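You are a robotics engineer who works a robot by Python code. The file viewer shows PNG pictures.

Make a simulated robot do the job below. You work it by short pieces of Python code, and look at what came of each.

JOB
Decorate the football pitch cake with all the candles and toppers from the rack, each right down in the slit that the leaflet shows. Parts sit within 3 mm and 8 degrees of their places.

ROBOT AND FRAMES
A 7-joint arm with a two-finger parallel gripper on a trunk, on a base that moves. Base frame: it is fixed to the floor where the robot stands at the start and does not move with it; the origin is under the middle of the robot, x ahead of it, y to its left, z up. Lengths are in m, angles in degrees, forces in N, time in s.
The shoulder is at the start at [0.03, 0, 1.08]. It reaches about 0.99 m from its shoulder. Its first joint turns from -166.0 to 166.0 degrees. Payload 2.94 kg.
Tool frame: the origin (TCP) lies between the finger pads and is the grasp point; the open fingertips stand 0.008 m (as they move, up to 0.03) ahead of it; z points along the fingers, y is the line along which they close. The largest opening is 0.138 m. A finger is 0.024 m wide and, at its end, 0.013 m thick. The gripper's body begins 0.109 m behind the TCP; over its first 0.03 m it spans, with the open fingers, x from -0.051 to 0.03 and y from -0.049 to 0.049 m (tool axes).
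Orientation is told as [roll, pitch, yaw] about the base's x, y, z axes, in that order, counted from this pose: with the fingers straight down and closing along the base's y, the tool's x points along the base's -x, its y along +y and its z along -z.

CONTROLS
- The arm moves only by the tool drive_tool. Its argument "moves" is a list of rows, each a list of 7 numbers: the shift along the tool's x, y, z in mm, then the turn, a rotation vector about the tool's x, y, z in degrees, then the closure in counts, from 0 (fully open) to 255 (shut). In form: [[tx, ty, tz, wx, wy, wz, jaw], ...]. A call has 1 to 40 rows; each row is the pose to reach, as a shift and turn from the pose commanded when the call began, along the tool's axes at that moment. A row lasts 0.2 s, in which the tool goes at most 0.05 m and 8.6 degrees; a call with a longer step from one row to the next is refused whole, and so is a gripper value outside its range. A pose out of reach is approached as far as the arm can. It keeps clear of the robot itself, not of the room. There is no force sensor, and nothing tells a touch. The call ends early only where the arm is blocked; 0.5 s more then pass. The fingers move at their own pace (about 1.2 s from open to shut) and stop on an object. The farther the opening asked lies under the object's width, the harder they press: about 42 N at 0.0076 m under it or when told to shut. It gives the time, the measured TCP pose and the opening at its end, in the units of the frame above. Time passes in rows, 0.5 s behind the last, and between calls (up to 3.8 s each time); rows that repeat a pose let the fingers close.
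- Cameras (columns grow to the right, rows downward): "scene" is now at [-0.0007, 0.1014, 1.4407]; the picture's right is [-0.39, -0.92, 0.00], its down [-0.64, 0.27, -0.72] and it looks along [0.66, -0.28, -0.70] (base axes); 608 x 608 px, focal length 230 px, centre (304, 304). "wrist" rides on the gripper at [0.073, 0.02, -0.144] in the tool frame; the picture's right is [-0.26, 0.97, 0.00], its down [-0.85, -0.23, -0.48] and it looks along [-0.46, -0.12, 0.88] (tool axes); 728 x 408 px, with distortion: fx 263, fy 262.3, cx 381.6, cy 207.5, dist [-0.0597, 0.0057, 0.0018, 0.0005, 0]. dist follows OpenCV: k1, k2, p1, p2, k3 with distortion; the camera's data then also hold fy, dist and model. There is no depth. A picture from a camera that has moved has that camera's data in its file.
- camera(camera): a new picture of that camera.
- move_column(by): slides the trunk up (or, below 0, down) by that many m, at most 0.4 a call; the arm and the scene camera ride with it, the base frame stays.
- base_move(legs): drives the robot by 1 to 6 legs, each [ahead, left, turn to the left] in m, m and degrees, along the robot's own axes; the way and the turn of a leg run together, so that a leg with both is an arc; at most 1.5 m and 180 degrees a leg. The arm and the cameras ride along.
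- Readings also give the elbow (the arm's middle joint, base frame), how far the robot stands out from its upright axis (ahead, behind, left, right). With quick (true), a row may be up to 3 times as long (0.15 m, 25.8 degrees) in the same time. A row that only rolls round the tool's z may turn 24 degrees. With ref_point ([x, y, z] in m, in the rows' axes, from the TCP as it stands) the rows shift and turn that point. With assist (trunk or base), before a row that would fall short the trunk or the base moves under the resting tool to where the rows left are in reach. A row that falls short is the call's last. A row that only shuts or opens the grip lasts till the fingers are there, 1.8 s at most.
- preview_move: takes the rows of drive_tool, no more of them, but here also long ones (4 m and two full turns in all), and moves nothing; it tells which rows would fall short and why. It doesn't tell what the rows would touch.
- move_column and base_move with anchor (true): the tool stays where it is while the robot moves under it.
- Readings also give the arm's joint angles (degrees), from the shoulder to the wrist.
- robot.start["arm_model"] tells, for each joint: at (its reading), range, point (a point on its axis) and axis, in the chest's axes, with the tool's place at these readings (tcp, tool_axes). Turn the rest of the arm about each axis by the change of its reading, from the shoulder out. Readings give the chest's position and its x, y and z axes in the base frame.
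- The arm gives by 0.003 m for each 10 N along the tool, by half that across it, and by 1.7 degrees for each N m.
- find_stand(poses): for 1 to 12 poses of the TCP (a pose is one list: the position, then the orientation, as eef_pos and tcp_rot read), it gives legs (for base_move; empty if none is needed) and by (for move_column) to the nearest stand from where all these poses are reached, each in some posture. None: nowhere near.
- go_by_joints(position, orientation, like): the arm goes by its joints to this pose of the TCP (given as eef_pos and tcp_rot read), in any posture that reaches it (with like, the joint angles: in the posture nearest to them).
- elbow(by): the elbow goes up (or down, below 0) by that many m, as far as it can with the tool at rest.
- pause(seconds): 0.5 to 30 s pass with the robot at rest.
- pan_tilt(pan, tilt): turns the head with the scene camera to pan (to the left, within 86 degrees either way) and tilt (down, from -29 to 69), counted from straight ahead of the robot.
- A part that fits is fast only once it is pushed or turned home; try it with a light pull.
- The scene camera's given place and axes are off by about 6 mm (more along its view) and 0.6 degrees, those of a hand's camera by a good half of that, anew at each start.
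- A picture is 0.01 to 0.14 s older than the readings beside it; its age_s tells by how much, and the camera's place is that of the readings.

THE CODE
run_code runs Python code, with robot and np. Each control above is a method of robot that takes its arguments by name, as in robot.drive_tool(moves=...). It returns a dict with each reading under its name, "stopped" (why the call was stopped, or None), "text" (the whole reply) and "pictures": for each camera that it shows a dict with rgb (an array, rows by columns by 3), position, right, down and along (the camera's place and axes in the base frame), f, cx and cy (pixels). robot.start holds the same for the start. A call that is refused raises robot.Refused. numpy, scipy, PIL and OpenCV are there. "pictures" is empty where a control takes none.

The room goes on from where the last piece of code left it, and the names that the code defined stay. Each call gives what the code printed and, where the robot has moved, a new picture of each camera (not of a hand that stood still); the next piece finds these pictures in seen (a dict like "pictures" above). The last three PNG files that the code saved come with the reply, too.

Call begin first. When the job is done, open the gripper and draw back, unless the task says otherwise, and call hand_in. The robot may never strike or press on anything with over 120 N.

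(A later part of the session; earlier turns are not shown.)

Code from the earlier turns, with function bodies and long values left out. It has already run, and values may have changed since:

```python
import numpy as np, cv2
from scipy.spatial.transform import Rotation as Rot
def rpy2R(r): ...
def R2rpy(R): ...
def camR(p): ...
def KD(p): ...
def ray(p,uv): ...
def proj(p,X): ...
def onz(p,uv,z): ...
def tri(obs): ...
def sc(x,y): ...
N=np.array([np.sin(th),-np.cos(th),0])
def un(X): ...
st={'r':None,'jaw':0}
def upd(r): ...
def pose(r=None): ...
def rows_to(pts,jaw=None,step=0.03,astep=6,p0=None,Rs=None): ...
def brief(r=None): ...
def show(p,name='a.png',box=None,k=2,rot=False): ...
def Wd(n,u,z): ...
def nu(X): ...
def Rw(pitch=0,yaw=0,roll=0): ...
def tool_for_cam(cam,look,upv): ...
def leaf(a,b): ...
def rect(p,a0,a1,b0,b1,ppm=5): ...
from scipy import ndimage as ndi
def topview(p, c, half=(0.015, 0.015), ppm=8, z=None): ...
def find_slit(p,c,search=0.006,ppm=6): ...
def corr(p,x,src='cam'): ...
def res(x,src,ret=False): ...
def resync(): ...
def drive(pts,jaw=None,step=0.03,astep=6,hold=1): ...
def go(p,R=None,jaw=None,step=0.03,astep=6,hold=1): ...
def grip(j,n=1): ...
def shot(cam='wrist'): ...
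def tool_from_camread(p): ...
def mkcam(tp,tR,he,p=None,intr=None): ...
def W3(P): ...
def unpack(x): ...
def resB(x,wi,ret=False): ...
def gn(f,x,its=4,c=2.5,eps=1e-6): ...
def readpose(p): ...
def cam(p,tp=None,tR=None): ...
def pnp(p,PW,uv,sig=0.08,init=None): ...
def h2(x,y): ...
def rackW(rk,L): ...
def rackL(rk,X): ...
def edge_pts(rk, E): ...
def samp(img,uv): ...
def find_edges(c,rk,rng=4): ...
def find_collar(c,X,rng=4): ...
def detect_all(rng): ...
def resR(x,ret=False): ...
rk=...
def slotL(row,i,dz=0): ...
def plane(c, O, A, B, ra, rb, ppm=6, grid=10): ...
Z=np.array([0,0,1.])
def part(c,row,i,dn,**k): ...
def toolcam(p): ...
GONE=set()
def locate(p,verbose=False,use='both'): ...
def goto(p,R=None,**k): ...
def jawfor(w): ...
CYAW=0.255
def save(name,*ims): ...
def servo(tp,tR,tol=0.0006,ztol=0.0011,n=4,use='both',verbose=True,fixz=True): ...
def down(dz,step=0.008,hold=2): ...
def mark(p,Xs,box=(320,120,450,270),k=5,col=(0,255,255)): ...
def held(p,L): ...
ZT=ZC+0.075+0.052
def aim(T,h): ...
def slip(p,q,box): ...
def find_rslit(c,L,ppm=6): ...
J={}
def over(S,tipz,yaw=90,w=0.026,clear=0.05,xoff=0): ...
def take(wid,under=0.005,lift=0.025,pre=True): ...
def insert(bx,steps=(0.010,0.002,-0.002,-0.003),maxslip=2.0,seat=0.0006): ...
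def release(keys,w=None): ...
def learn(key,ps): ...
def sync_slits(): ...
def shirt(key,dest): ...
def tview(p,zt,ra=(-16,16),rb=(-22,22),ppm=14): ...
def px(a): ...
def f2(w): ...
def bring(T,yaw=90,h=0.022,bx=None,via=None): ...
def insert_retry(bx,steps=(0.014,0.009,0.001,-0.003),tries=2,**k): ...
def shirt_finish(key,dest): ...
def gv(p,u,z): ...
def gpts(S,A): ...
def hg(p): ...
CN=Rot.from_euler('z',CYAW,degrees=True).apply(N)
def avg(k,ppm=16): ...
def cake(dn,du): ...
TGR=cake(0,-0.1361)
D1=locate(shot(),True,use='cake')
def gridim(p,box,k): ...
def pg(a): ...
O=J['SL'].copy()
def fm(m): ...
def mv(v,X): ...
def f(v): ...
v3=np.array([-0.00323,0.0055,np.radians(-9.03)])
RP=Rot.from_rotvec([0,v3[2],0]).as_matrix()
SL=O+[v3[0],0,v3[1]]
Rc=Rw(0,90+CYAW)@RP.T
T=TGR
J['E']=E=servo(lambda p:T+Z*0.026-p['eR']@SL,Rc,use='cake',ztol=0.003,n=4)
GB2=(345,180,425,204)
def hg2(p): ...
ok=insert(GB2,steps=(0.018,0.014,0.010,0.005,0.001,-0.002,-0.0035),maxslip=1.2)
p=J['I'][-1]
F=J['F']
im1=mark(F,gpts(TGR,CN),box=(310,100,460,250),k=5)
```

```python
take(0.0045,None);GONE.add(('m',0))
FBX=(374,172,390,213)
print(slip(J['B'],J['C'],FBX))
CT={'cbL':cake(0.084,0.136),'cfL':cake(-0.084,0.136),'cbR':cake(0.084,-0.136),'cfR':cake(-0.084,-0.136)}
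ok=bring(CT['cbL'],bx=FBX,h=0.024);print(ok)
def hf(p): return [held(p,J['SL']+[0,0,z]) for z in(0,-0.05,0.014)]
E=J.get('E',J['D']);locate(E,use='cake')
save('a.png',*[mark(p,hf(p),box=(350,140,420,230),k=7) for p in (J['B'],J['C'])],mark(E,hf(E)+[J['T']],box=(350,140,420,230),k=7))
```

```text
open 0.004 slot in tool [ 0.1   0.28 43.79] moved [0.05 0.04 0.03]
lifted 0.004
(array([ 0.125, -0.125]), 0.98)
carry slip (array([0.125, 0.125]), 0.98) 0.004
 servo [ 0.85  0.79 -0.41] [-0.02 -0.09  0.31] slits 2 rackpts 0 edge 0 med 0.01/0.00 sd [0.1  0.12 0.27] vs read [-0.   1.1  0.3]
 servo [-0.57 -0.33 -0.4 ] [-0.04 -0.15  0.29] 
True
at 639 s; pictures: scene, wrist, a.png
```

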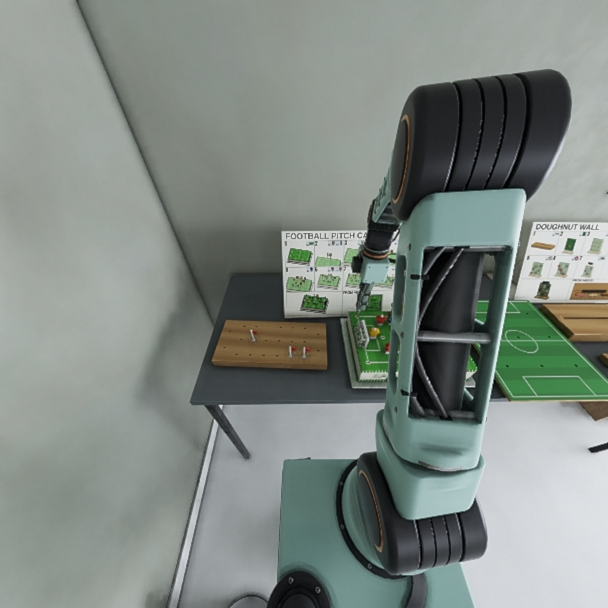

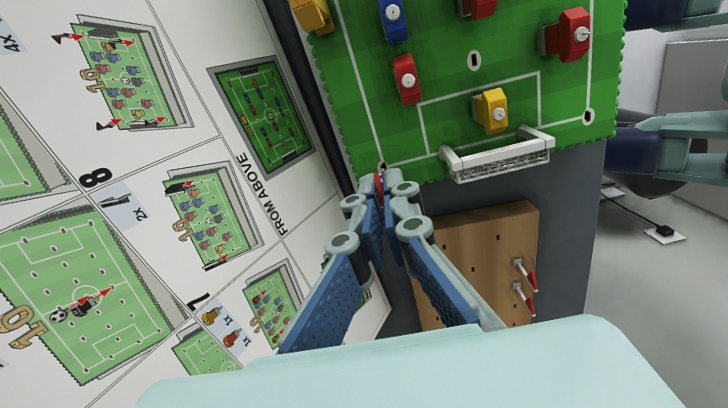

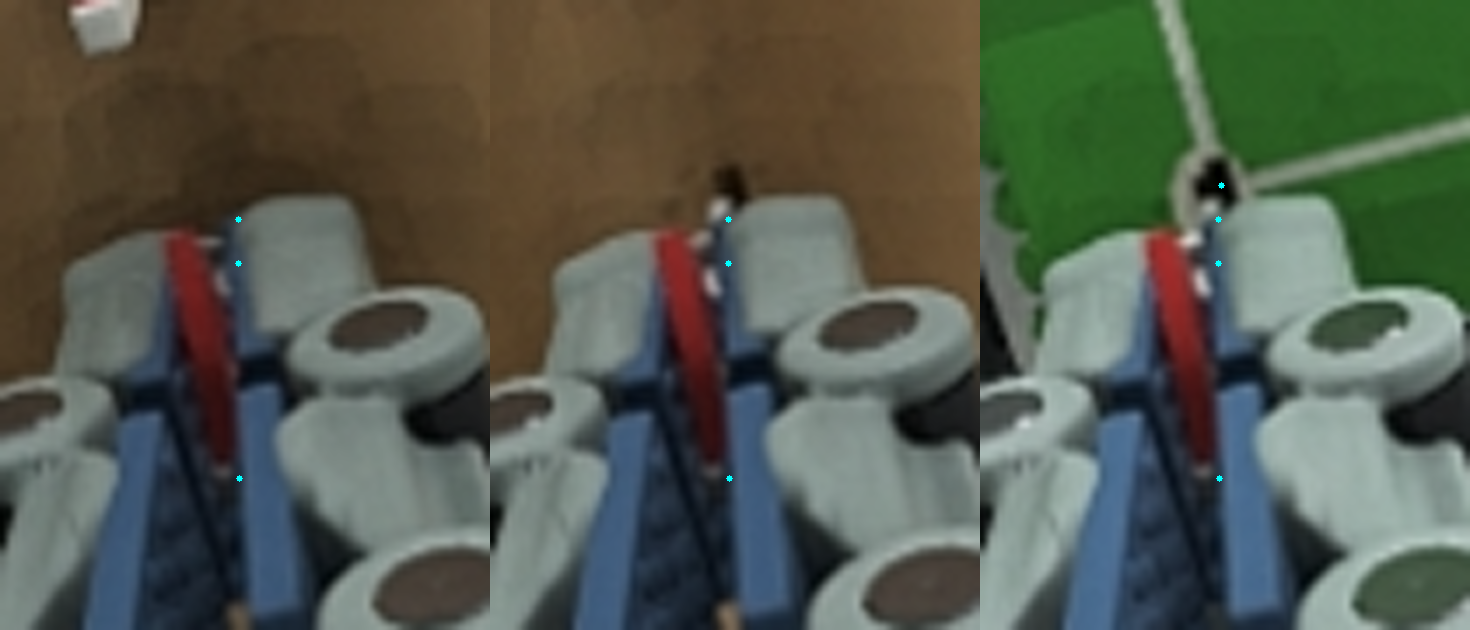

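```python
slip0=slip
def redc(p):
    a=p['rgb'][160:222,366:392].astype(float);w=np.clip(((a[...,0]-np.maximum(a[...,1],a[...,2]))/(a[...,0]+12)-0.42)/0.15,0,1)
    lab,n=ndi.label(w>0);k=1+np.argmax(ndi.sum(w,lab,range(1,n+1)));w=w*(lab==k)
    yy,xx=np.mgrid[:w.shape[0],:w.shape[1]];rows=w.sum(1);top=np.interp(2.0,np.cumsum(rows),np.arange(len(rows)))
    return np.array([(w*xx).sum()/w.sum(),top]),np.array([(w*yy).sum()/w.sum(),w.sum()])
def slip(p,q,box):
    if box=='flag':
        a,b=redc(p),redc(q);return np.round(b[0]-a[0],2),np.round(b[1]-a[1],1)
    return slip0(p,q,box)
print(slip(J['B'],J['C'],'flag'),slip(J['C'],J['E'],'flag'))
ok=insert_retry('flag',steps=(0.016,0.011,0.006,0.001,-0.003),tries=1,maxslip=1.5);print(ok)
p=J['I'][-1];ims=[mark(p,hf(p),box=(330,120,440,230),k=6)]
if ok:
    release(['cbL']);ims.append(mark(J['F'],[J['T'],J['T']+Z*0.05],box=(330,100,440,210),k=6))
save('a.png',*ims)
```

```text
(array([-0.11, -0.35]), array([-0.3,  0.5])) (array([0.14, 0.33]), array([0.6, 3.4]))
 ins 0.016 [-0.44  0.32 15.84] [ 0.01 -0.06 -0.02] (array([-0.07, -0.1 ]), array([-0.4, -2.6]))
 ins 0.011 [-0.26  0.12 11.12] [-0.05 -0.13 -0.  ] (array([-0.04, -0.12]), array([-0.4, -0.3]))
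 ins 0.006 [-0.5   0.1   5.08] [-0.04 -0.04  0.03] (array([-0.03, -0.15]), array([-0.4,  0.8]))
 ins 0.001 [ 0.22 -0.06 -0.19] [-0.06 -0.01  0.02] (array([-0.03, -0.07]), array([-0.1, -1. ]))
 ins -0.003 [ 0.3  -0.14 -0.85] [-0.06  0.01  0.08] (array([-0.18, -0.05]), array([-0.3, -1.1]))
True
at 648 s; pictures: scene, wrist, a.png
```

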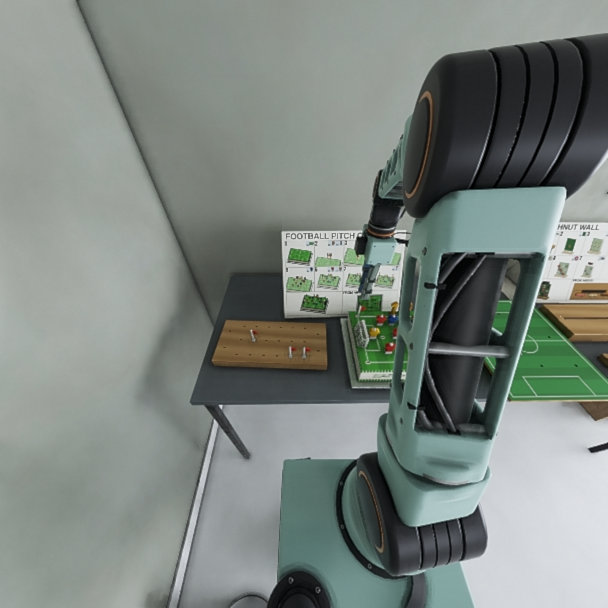

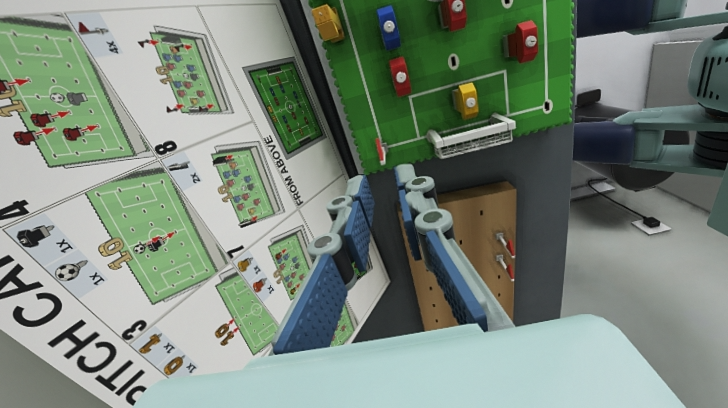

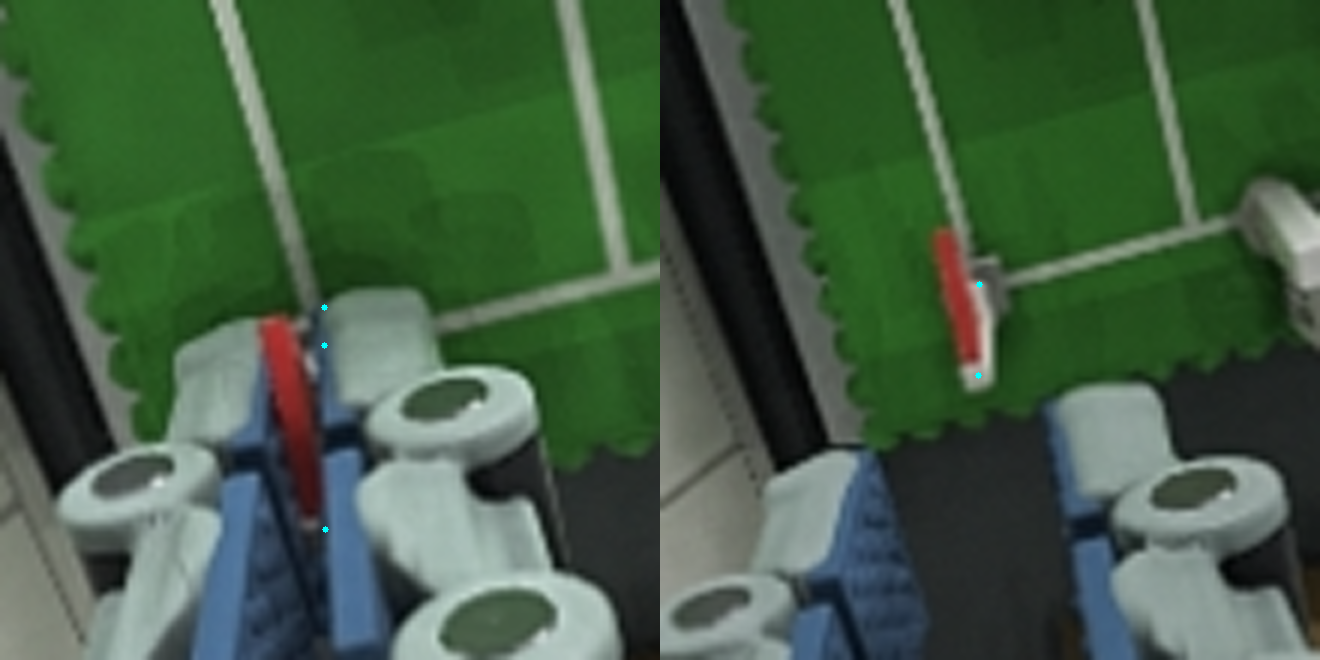

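```python
def flag_to_hover(key,dest,yaw):
    sync_slits();over(rackW(rk,slotL(*key))[0],0.014,w=0.020,clear=0.048)
    take(0.0045,None);GONE.add(key);print(slip(J['B'],J['C'],'flag'))
    via=None if yaw==90 else (Wd(0.49,0.46,ZT+0.01),Rw(0,0))
    ok=bring(CT[dest],yaw=yaw,bx='flag',h=0.024,via=via);print(ok);brief()
    E=J.get('E',J['D']);locate(E,True,use='cake');print(slip(J['C'],E,'flag'))
    save('a.png',*[mark(p,hf(p),box=(350,140,420,230),k=7) for p in (J['A'],J['C'])],mark(E,hf(E)+[J['T']],box=(350,140,420,230),k=7))
    return ok
def flag_in(dest):
    ok=insert_retry('flag',steps=(0.016,0.011,0.006,0.001,-0.003),tries=1,maxslip=1.5);print(ok)
    p=J['I'][-1];ims=[mark(p,hf(p),box=(330,120,440,230),k=6)]
    if ok:
        release([dest]);ims.append(mark(J['F'],[J['T'],J['T']+Z*0.05],box=(330,100,440,210),k=6))
    save('b.png',*ims);return ok
ok=flag_to_hover(('m',1),'cfL',90)
```

```text
servo [-0.18  1.01  0.73] [-0.18 -0.01 -0.04] slits 0 rackpts 10 edge 73 med 0.15/0.17 sd [0.11 0.12 0.14] vs read [-0.7  0.3 -0.3]
 servo [-0.19  0.09 -0.37] [-0.21  0.03 -0.01] 
 servo [ 0.3  -0.04  0.12] [-0.2   0.01 -0.02] slits 0 rackpts 10 edge 71 med 0.25/0.24 sd [0.06 0.07 0.1 ] vs read [-0.4 -0.4 -0.5]
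open 0.0042 slot in tool [ 0.23 -0.04 43.88] moved [ 0.16  0.03 -0.  ]
lifted 0.0042
(array([0.02, 0.  ]), array([ 0.6, -1.2]))
carry slip (array([-0.06, -0.32]), array([-0.4, -3.1])) 0.0042
 servo [ 2.11 -0.79  1.21] [-0.07 -0.13  0.22] slits 3 rackpts 0 edge 0 med 0.03/0.00 sd [0.11 0.08 0.24] vs read [-0.5  0.1 -0.8]
 servo [-1.15  0.07  0.07] [ 0.01 -0.15  0.19] 
 servo [-1.17  1.07 -1.06] [-0.03 -0.17  0.21] 
 servo [ 0.59  0.62 -0.44] [-0.02 -0.22  0.17] 
 servo [ 0.47  0.67 -0.47] [-0.02 -0.22  0.16] 
True
665.4 [0.6104, -0.0567, 0.941] [0.1, 0.0, 35.8] 0.0042 [-13.8, 2.0, -24.4, 133.8, 1.1, 44.6, -101.6]
slits 3 rackpts 0 edge 0 med 0.02/0.00 sd [0.12 0.08 0.23] vs read [-0.8  0.  -0.1]
(array([0.09, 0.24]), array([0.1, 1.6]))
at 665 s; pictures: scene, wrist, a.png
```

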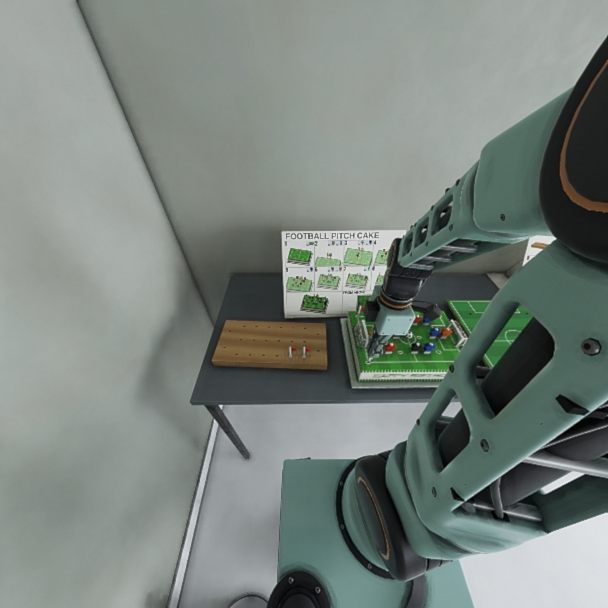

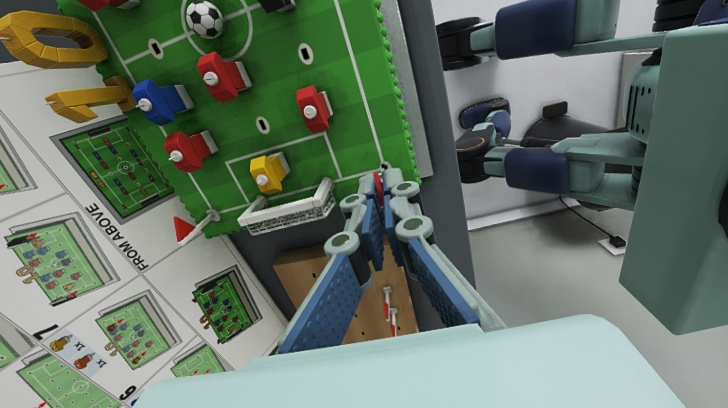

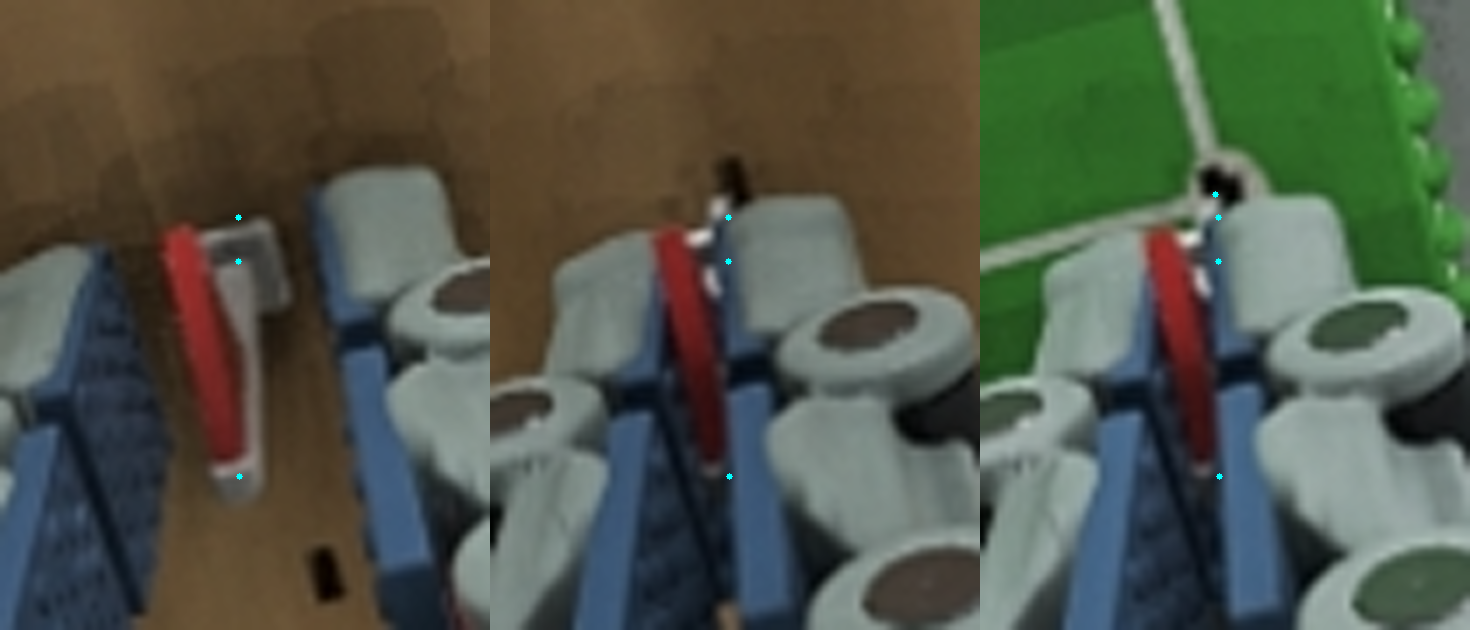

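```python
def refine(h=0.018):
    SL,T=J['SL'],J['T'];e=nu(held(J['E'],SL)-T);go(st['cp']+Wd(-e[0]*0.6,-e[1]*0.6,h-e[2]),step=0.003,hold=2)
    J['E']=servo(lambda p:T+Z*h-p['eR']@SL,J['Rc'],use='cake',ztol=0.002,n=3)
def flag_in(dest):
    refine()
    ok=insert_retry('flag',steps=(0.012,0.006,0.001,-0.003),tries=1,maxslip=1.5);print(ok)
    p=J['I'][-1];ims=[mark(p,hf(p),box=(330,120,440,230),k=6)]
    if ok:
        release([dest]);ims.append(mark(J['F'],[J['T'],J['T']+Z*0.05],box=(330,100,440,210),k=6))
    save('b.png',*ims);return ok
ok=flag_in('cfL')
```

```text
servo [-0.62 -0.21  0.04] [-0.04 -0.17  0.15] slits 3 rackpts 0 edge 0 med 0.01/0.00 sd [0.11 0.08 0.23] vs read [-0.5 -0.2 -0.2]
 servo [ 0.05 -0.16  0.71] [-0.03 -0.18  0.16] 
 ins 0.012 [-0.75  0.26 13.12] [-0.2  -0.01 -0.01] (array([0.03, 0.08]), array([ 0.1, -4.4]))
 ins 0.006 [-0.73  0.24  5.7 ] [-0.02 -0.18 -0.02] (array([0.11, 0.11]), array([-0.3, -5.7]))
 ins 0.001 [-0.67  0.24  0.76] [-0.09 -0.01 -0.03] (array([0.09, 0.1 ]), array([-0.3, -7.9]))
 ins -0.003 [-0.71  0.22 -1.02] [-0.18  0.01  0.01] (array([0.06, 0.1 ]), array([-0.3, -5.5]))
True
at 675 s; pictures: scene, wrist, b.png
```

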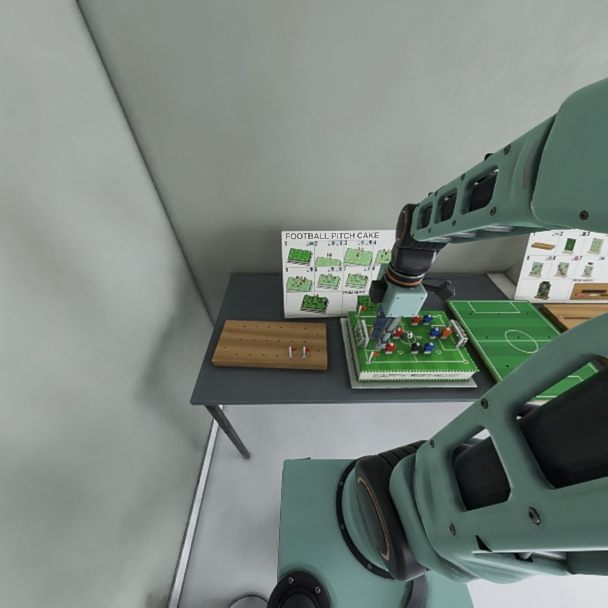

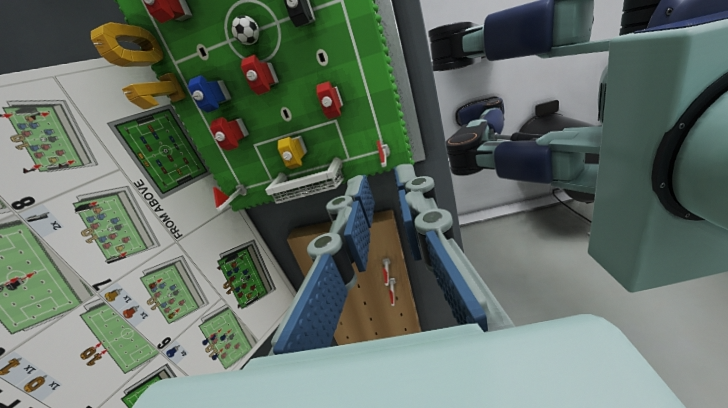

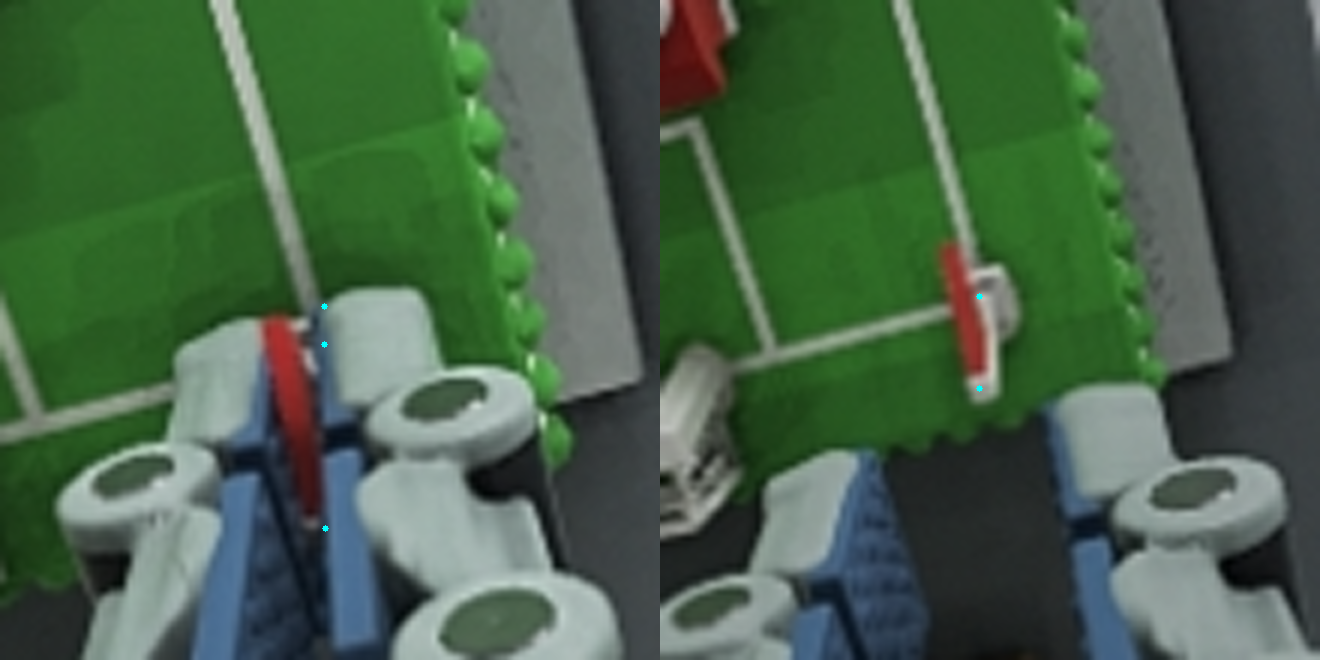

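```python
ok=flag_to_hover(('f',4),'cbR',-90)
```

```text
servo [-0.34  0.97  0.91] [ 0.02 -0.11 -0.09] slits 0 rackpts 7 edge 74 med 0.15/0.19 sd [0.12 0.13 0.18] vs read [-0.4  1.  -0.7]
 servo [1.24 0.92 0.52] [ 0.08 -0.04 -0.1 ] slits 0 rackpts 11 edge 62 med 0.09/0.24 sd [0.09 0.09 0.13] vs read [ 0.6  0.5 -1.1]
 servo [ 0.25 -0.1   0.67] [ 0.06  0.01 -0.08] 
open 0.0044 slot in tool [ 0.03 -0.15 43.32] moved [ 0.   -0.02 -0.01]
lifted 0.0044
(array([-0.13, -0.39]), array([-0.5,  9.1]))
carry slip (array([-1.26,  1.82]), array([ -5. , -86.7])) 0.0044
False
689.9 [0.4891, -0.3499, 1.0088] [-0.1, -0.2, -144.1] 0.0044 [7.2, 41.9, -46.7, 73.4, 29.7, 76.8, 36.8]
slits 5 rackpts 0 edge 0 med 0.03/0.00 sd [0.15 0.15 0.17] vs read [-0.9 -0.3 -0.4]
(array([-1.26,  1.82]), array([ -5. , -86.7]))
at 690 s; pictures: scene, wrist, a.png
```

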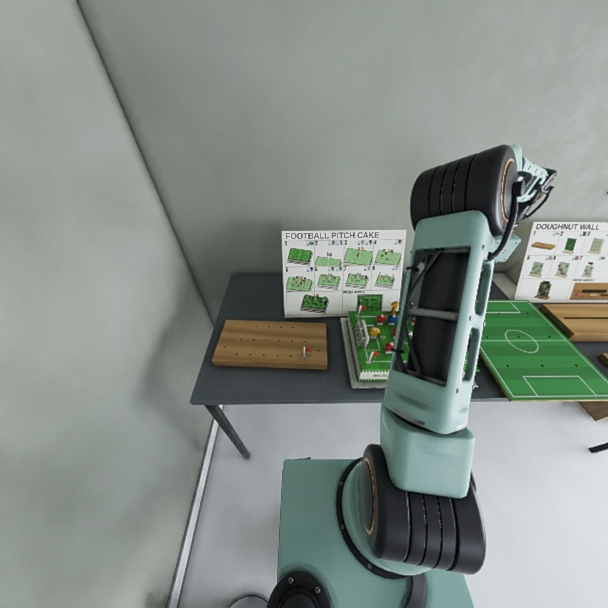

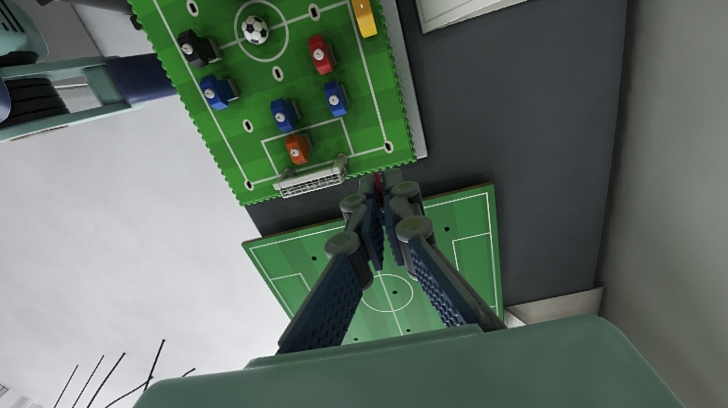

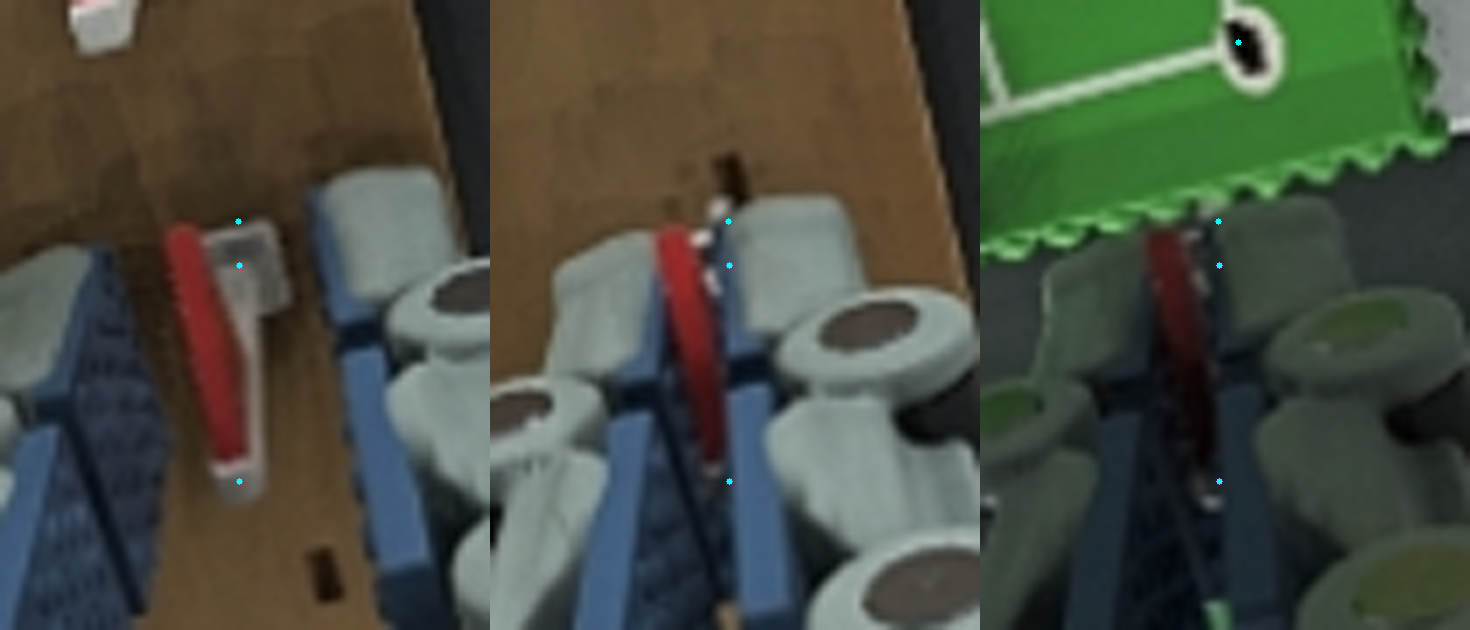

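```python
def br(p,g,box=(364,162,398,218),k=16):
    im=show(p,None,box=box,k=k).astype(float);im=np.clip(im*g,0,255).astype(np.uint8)
    for y in range(0,im.shape[0],5*k): cv2.line(im,(0,y),(im.shape[1],y),(255,255,0),1)
    return im
save('a.png',br(J['C'],1.1),br(J['D'],2.6))
```

```text
at 690 s; pictures: a.png
```

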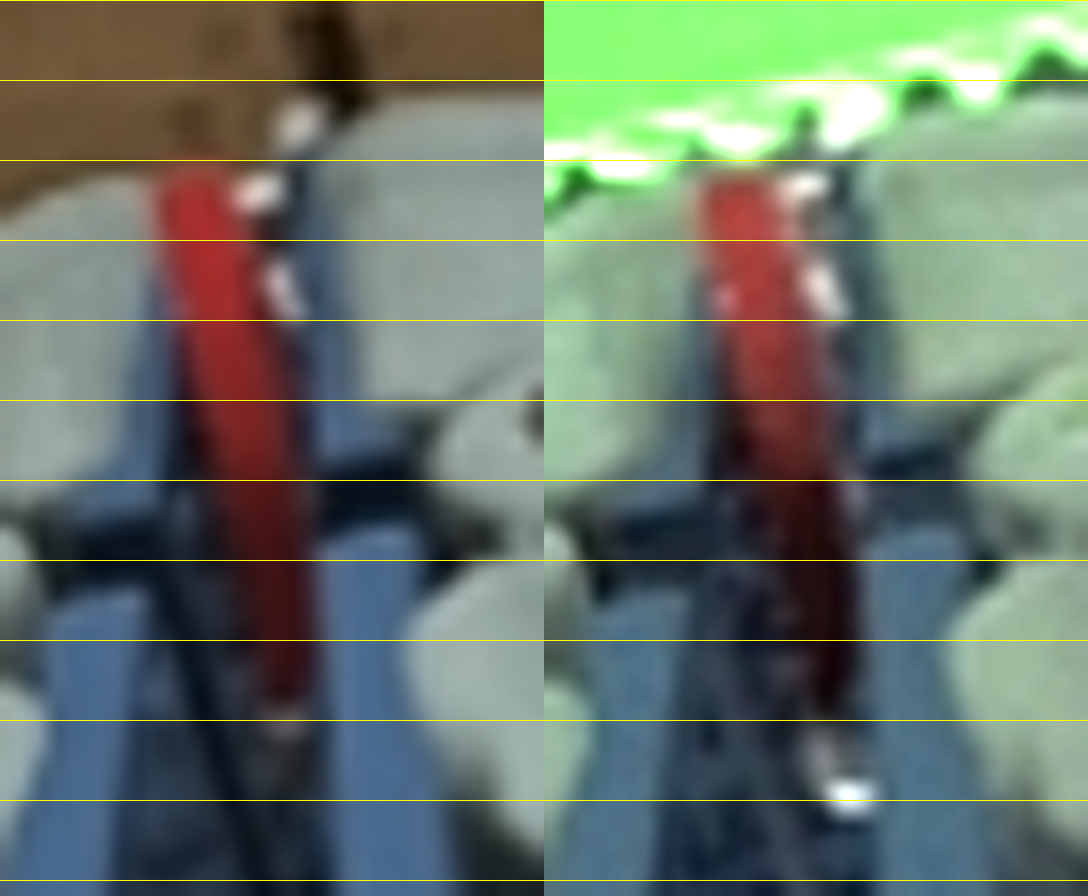

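```python
def redc(p):
    a=p['rgb'][164:196,366:392].astype(float);w=np.clip(((a[...,0]-np.maximum(a[...,1],a[...,2]))/(a[...,0]+3)-0.42)/0.15,0,1)
    lab,n=ndi.label(w>0);k=1+np.argmax(ndi.sum(w,lab,range(1,n+1)));w=w*(lab==k)
    yy,xx=np.mgrid[:w.shape[0],:w.shape[1]];rows=w.sum(1);top=np.interp(2.0,np.cumsum(rows),np.arange(len(rows)))
    return np.array([(w*xx).sum()/w.sum(),top]),np.array([(w*yy).sum()/w.sum(),w.sum()])
def hover(h=0.024):
    SL,T,Rc=J['SL'],J['T'],J['Rc']
    goto(T-Rc@SL+Z*h+N*0.001,Rc,step=0.012,hold=2)
    J['E']=servo(lambda p:T+Z*h-p['eR']@SL,Rc,use='cake',ztol=0.003,n=4)
hover(0.026);brief();E=J['E'];print(slip(J['C'],J['D'],'flag'),slip(J['C'],E,'flag'))
save('a.png',br(J['C'],1.1,box=(364,155,398,218),k=12),br(E,2.2,box=(364,155,398,218),k=12),mark(E,hf(E)+[J['T']],box=(364,155,398,218),k=12))
```

```text
servo [1.84 1.18 0.81] [-0.35 -0.08  0.01] slits 3 rackpts 0 edge 0 med 0.02/0.00 sd [0.14 0.13 0.25] vs read [-0.7 -0.4 -0.3]
 servo [-0.66 -0.33  0.97] [-0.33 -0.09  0.01] 
 servo [-0.55 -0.24  0.91] [-0.33 -0.08  0.04] 
692.9 [0.4898, -0.3525, 0.9411] [-0.1, 0.4, -144.1] 0.0044 [8.2, 45.9, -43.8, 77.8, 32.2, 69.2, 35.0]
(array([-0.36,  1.34]), array([ -0.2, -47.2])) (array([-0.32,  1.51]), array([  0.3, -40.1]))
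at 693 s; pictures: scene, wrist, a.png
```

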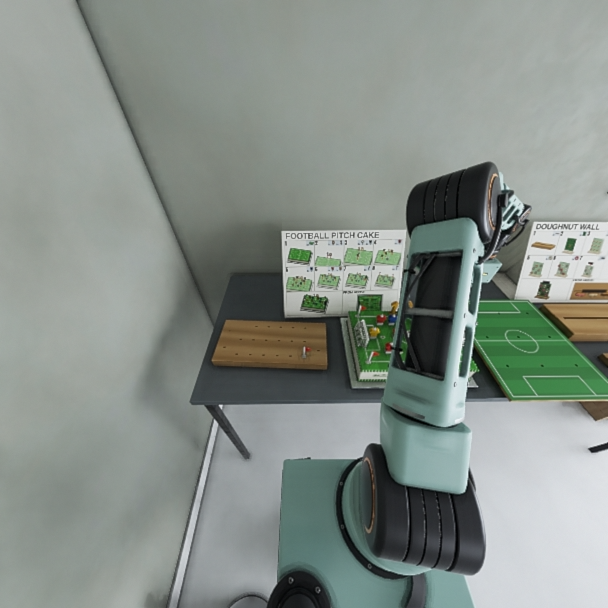

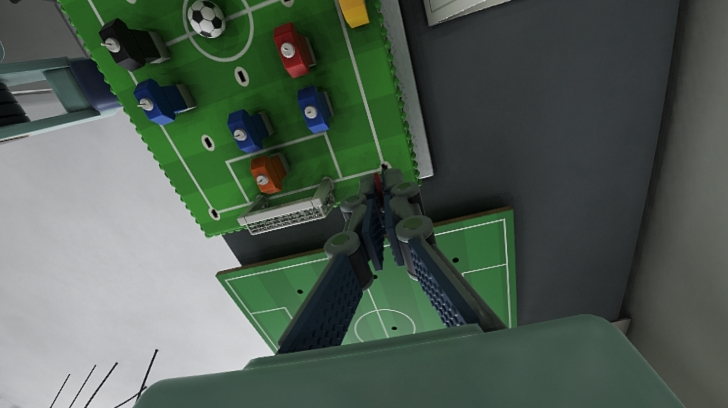

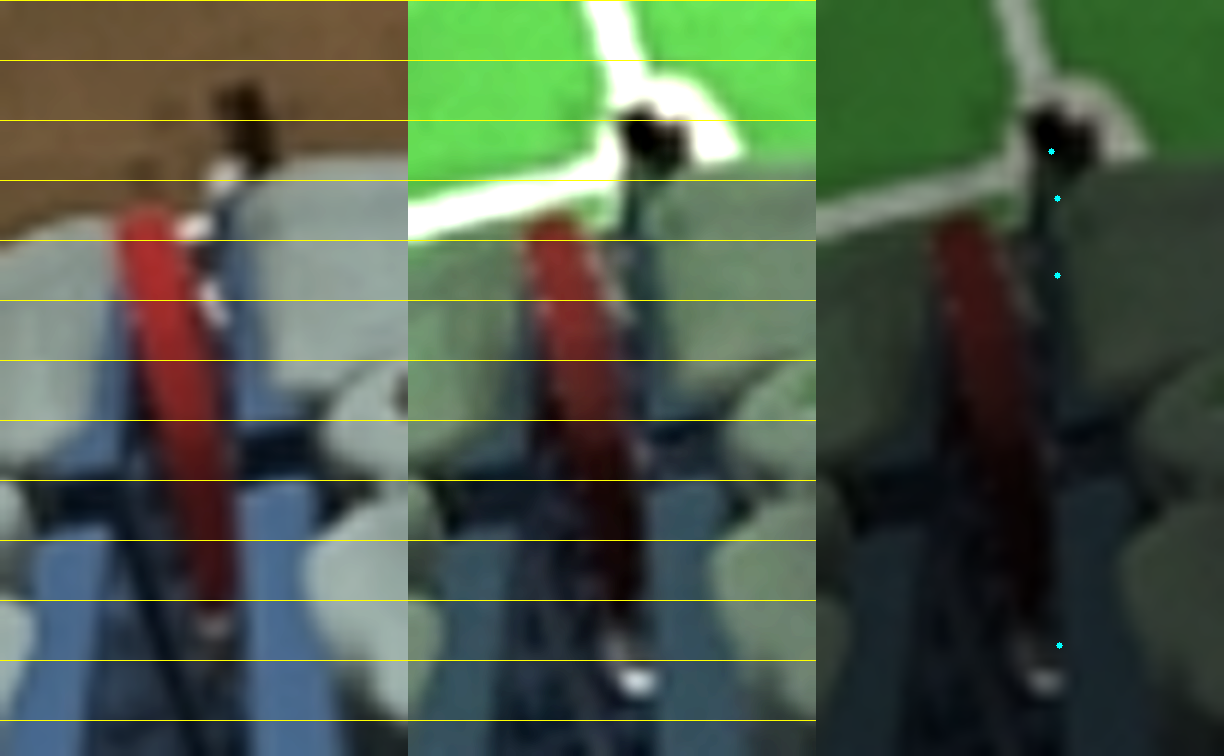

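```python
ok=flag_in('cbR')
```

```text
servo [-0.74 -0.43 -0.26] [-0.32 -0.12 -0.01] slits 3 rackpts 0 edge 0 med 0.01/0.00 sd [0.14 0.13 0.25] vs read [-0.6 -0.6  0.3]
 servo [-0.73 -0.45 -0.26] [-0.32 -0.12 -0.01] 
 servo [ 0.75 -0.92 -0.54] [-0.31 -0.13  0.02] 
 servo [ 0.77 -0.97 -0.54] [-0.31 -0.12  0.02] 
 ins 0.012 [ 0.08  0.52 11.61] [ 0.03 -0.02 -0.01] (array([-0.06,  0.25]), array([-0.3, -7.7]))
 ins 0.006 [0.1  0.45 5.17] [ 0.06 -0.04 -0.03] (array([-0.03,  0.01]), array([-0.2, -1.8]))
 ins 0.001 [ 0.11  0.62 -0.09] [-0.17 -0.04 -0.  ] (array([-0.07, -0.06]), array([-0.5, -6.2]))
 ins -0.003 [-0.29  0.64 -0.54] [-0.1  -0.13  0.03] (array([-0.48,  0.  ]), array([-0.6, -7.2]))
True
at 704 s; pictures: scene, wrist, b.png
```

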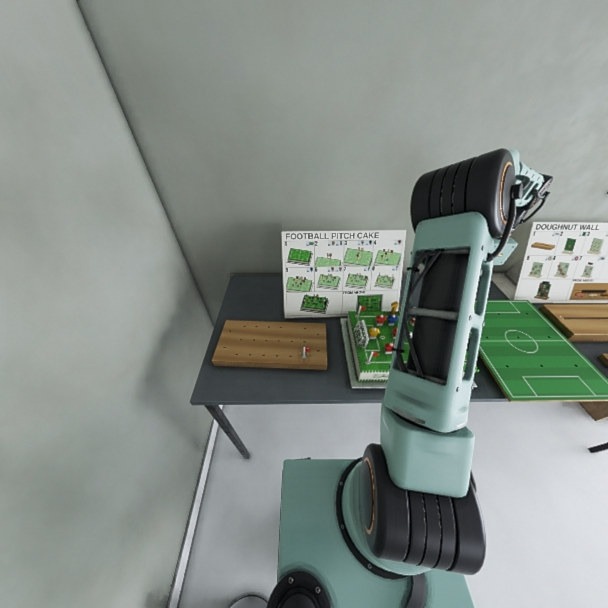

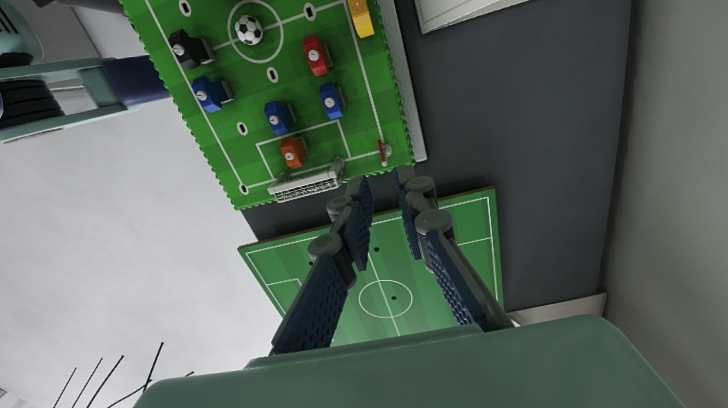

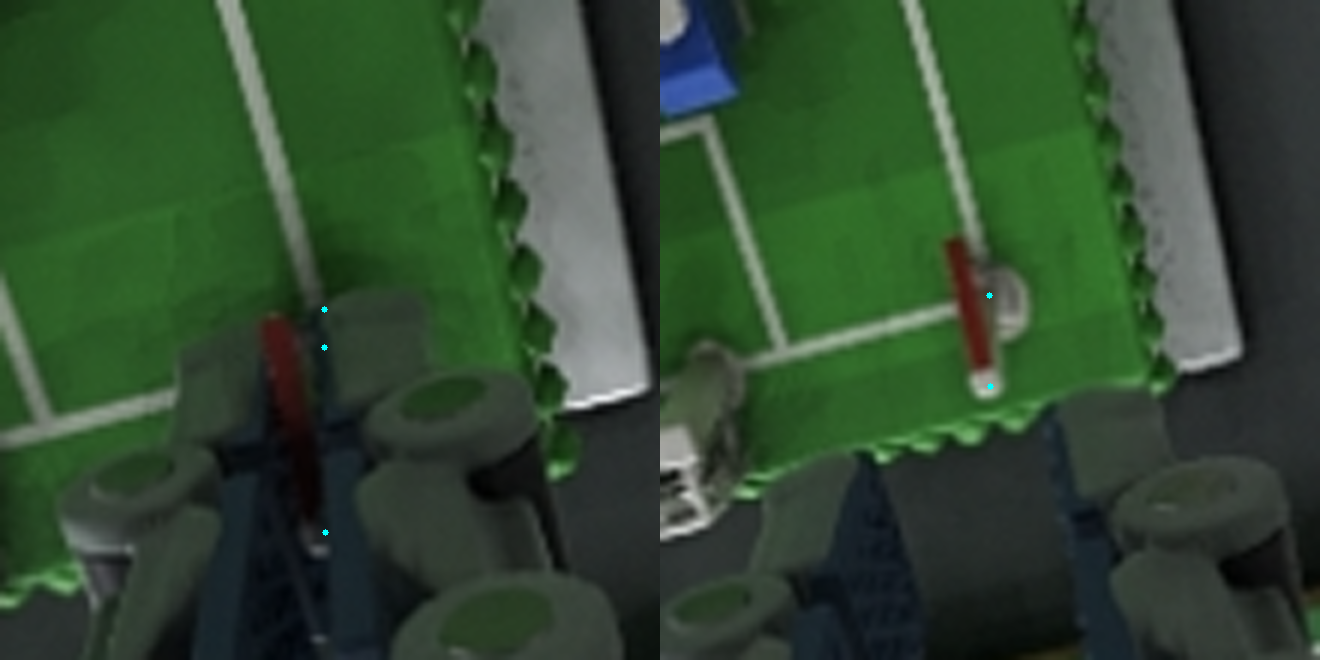

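```python
goto(Wd(0.49,0.46,ZT+0.01),Rw(0,0),step=0.03,astep=8,hold=1)
r=upd(robot.elbow(by=0.08));brief()
ok=flag_to_hover(('f',5),'cfR',-90)
E=J.get('E',J['D'])
save('b.png',br(J['C'],1.1,box=(364,155,398,218),k=12),br(E,2.2,box=(364,155,398,218),k=12))
```

```text
706.9 [0.6588, -0.1276, 1.0084] [0.1, 0.3, -54.2] 0.0202 [-19.9, 9.0, -30.7, 113.3, 5.4, 59.4, -13.5]
 servo [1.46 1.22 1.82] [-0.02  0.17 -0.02] slits 0 rackpts 8 edge 53 med 0.09/0.21 sd [0.17 0.18 0.22] vs read [ 0.1 -0.1 -0.3]
 servo [-0.2   0.01  1.78] [0.01 0.19 0.  ] 
 servo [-0.32 -0.08  1.26] [-0.04  0.23 -0.04] slits 0 rackpts 7 edge 44 med 0.07/0.18 sd [0.14 0.12 0.19] vs read [ 0.3  0.4 -1. ]
 servo [-0.43 -0.13  0.26] [-0.04  0.2  -0.03] 
open 0.0043 slot in tool [ 1.32  0.68 43.75] moved [0.06 1.16 0.01]
lifted 0.0043
(array([-0.25,  0.23]), array([ -0.1, -15.1]))
carry slip (array([-0.25,  1.15]), array([ -0.6, -34. ])) 0.0043
False
723.8 [0.3884, -0.216, 1.007] [0.0, 0.0, -143.7] 0.0043 [3.8, 22.8, -53.7, 103.5, 20.4, 64.2, 24.9]
slits 3 rackpts 0 edge 0 med 0.03/0.00 sd [0.15 0.16 0.22] vs read [ 0.3 -0.3  0.1]
(array([-0.25,  1.15]), array([ -0.6, -34. ]))
at 724 s; pictures: scene, wrist, a.png, b.png
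```

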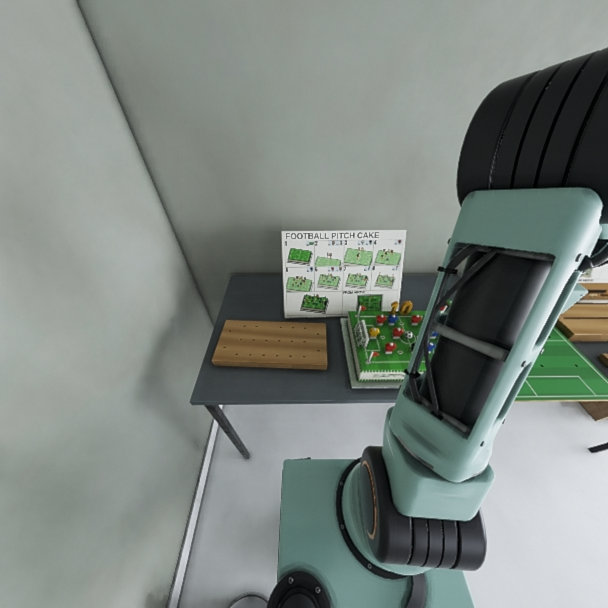

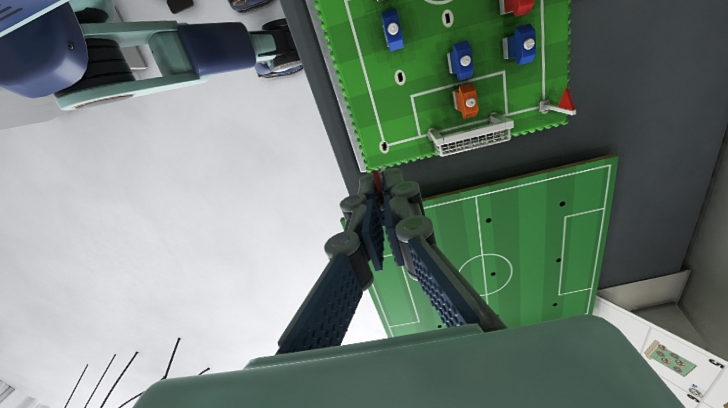

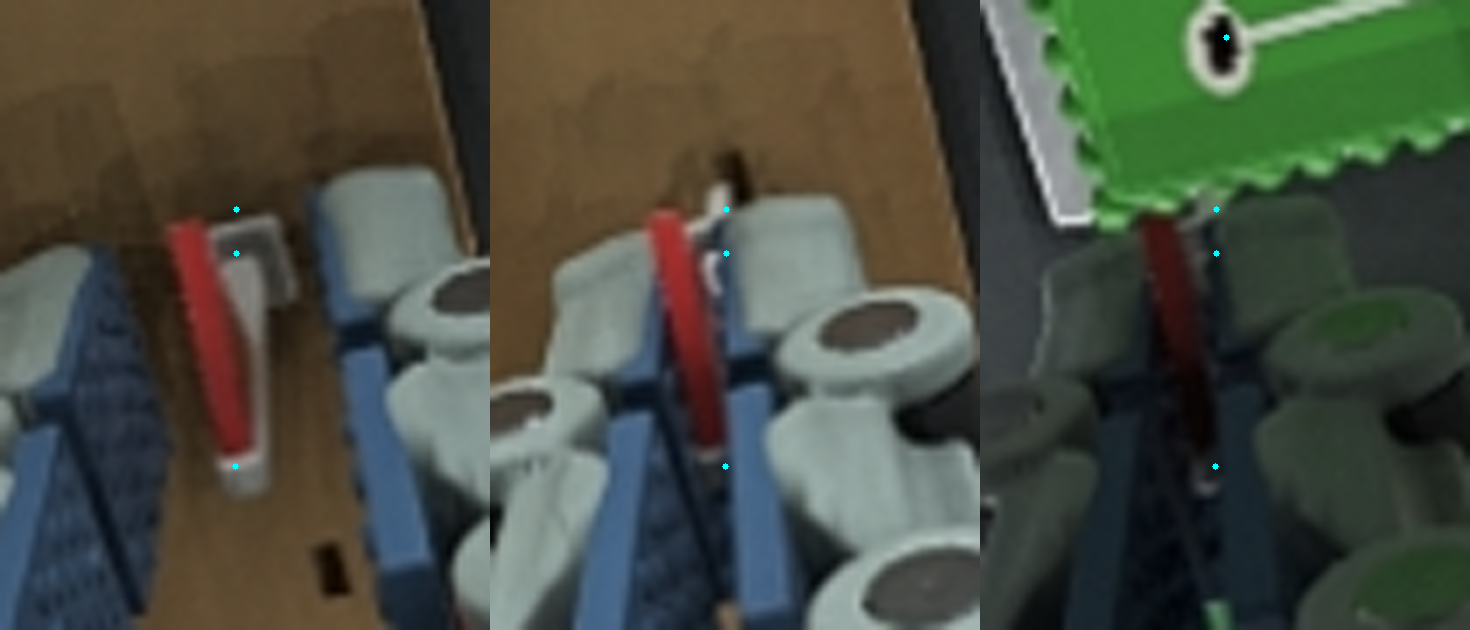

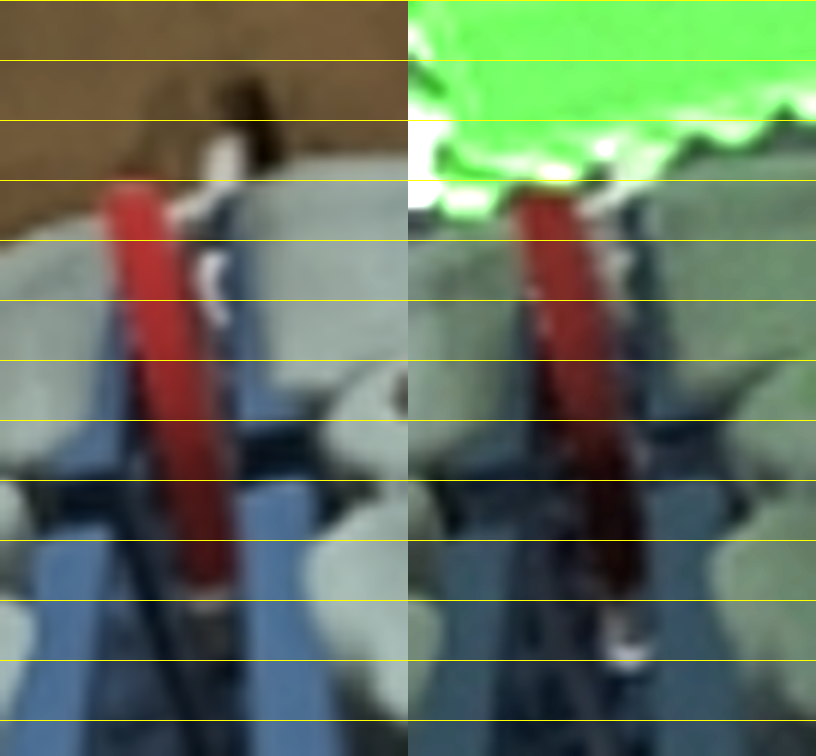

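```python
hover(0.026);brief();E=J['E'];print(slip(J['D'],E,'flag'))
save('a.png',mark(E,hf(E)+[J['T']],box=(364,155,398,218),k=12))
ok=flag_in('cfR')
```

```text
servo [-0.18  0.62  0.96] [-0.08  0.02 -0.16] slits 1 rackpts 0 edge 0 med 0.00/0.00 sd [0.09 0.12 0.6 ] vs read [ 0.   0.4 -0. ]
 servo [-0.12 -0.41  2.09] [-0.08  0.01 -0.14] 
726.1 [0.3901, -0.2169, 0.9398] [0.0, 0.0, -143.7] 0.0043 [7.5, 28.2, -49.3, 108.3, 25.9, 55.5, 20.7]
(array([-0.11,  0.11]), array([-0.2, -8.9]))
 servo [-0.05 -0.61 -0.07] [-0.14 -0.05 -0.15] slits 1 rackpts 0 edge 0 med 0.00/0.00 sd [0.08 0.12 0.6 ] vs read [ 0.  -0.4  0. ]
 servo [-0.1   0.37 -0.1 ] [-0.01 -0.02 -0.13] 
 ins 0.012 [ 0.78 -0.17 13.08] [0.11 0.05 0.04] (array([-0.02, -0.11]), array([-0.5, -6.2]))
 ins 0.006 [-0.22 -0.26  7.03] [0.15 0.02 0.07] (array([-0.  , -0.04]), array([-0.1,  2.9]))
 ins 0.001 [-0.32  0.52  2.65] [0.05 0.   0.09] (array([0.01, 0.11]), array([-0.1, -6.9]))
 ins -0.003 [ 0.47  0.38 -1.6 ] [ 0.03 -0.04  0.04] (array([0.12, 0.03]), array([ 0.2, -6.2]))
True
at 735 s; pictures: scene, wrist, a.png, b.png
```

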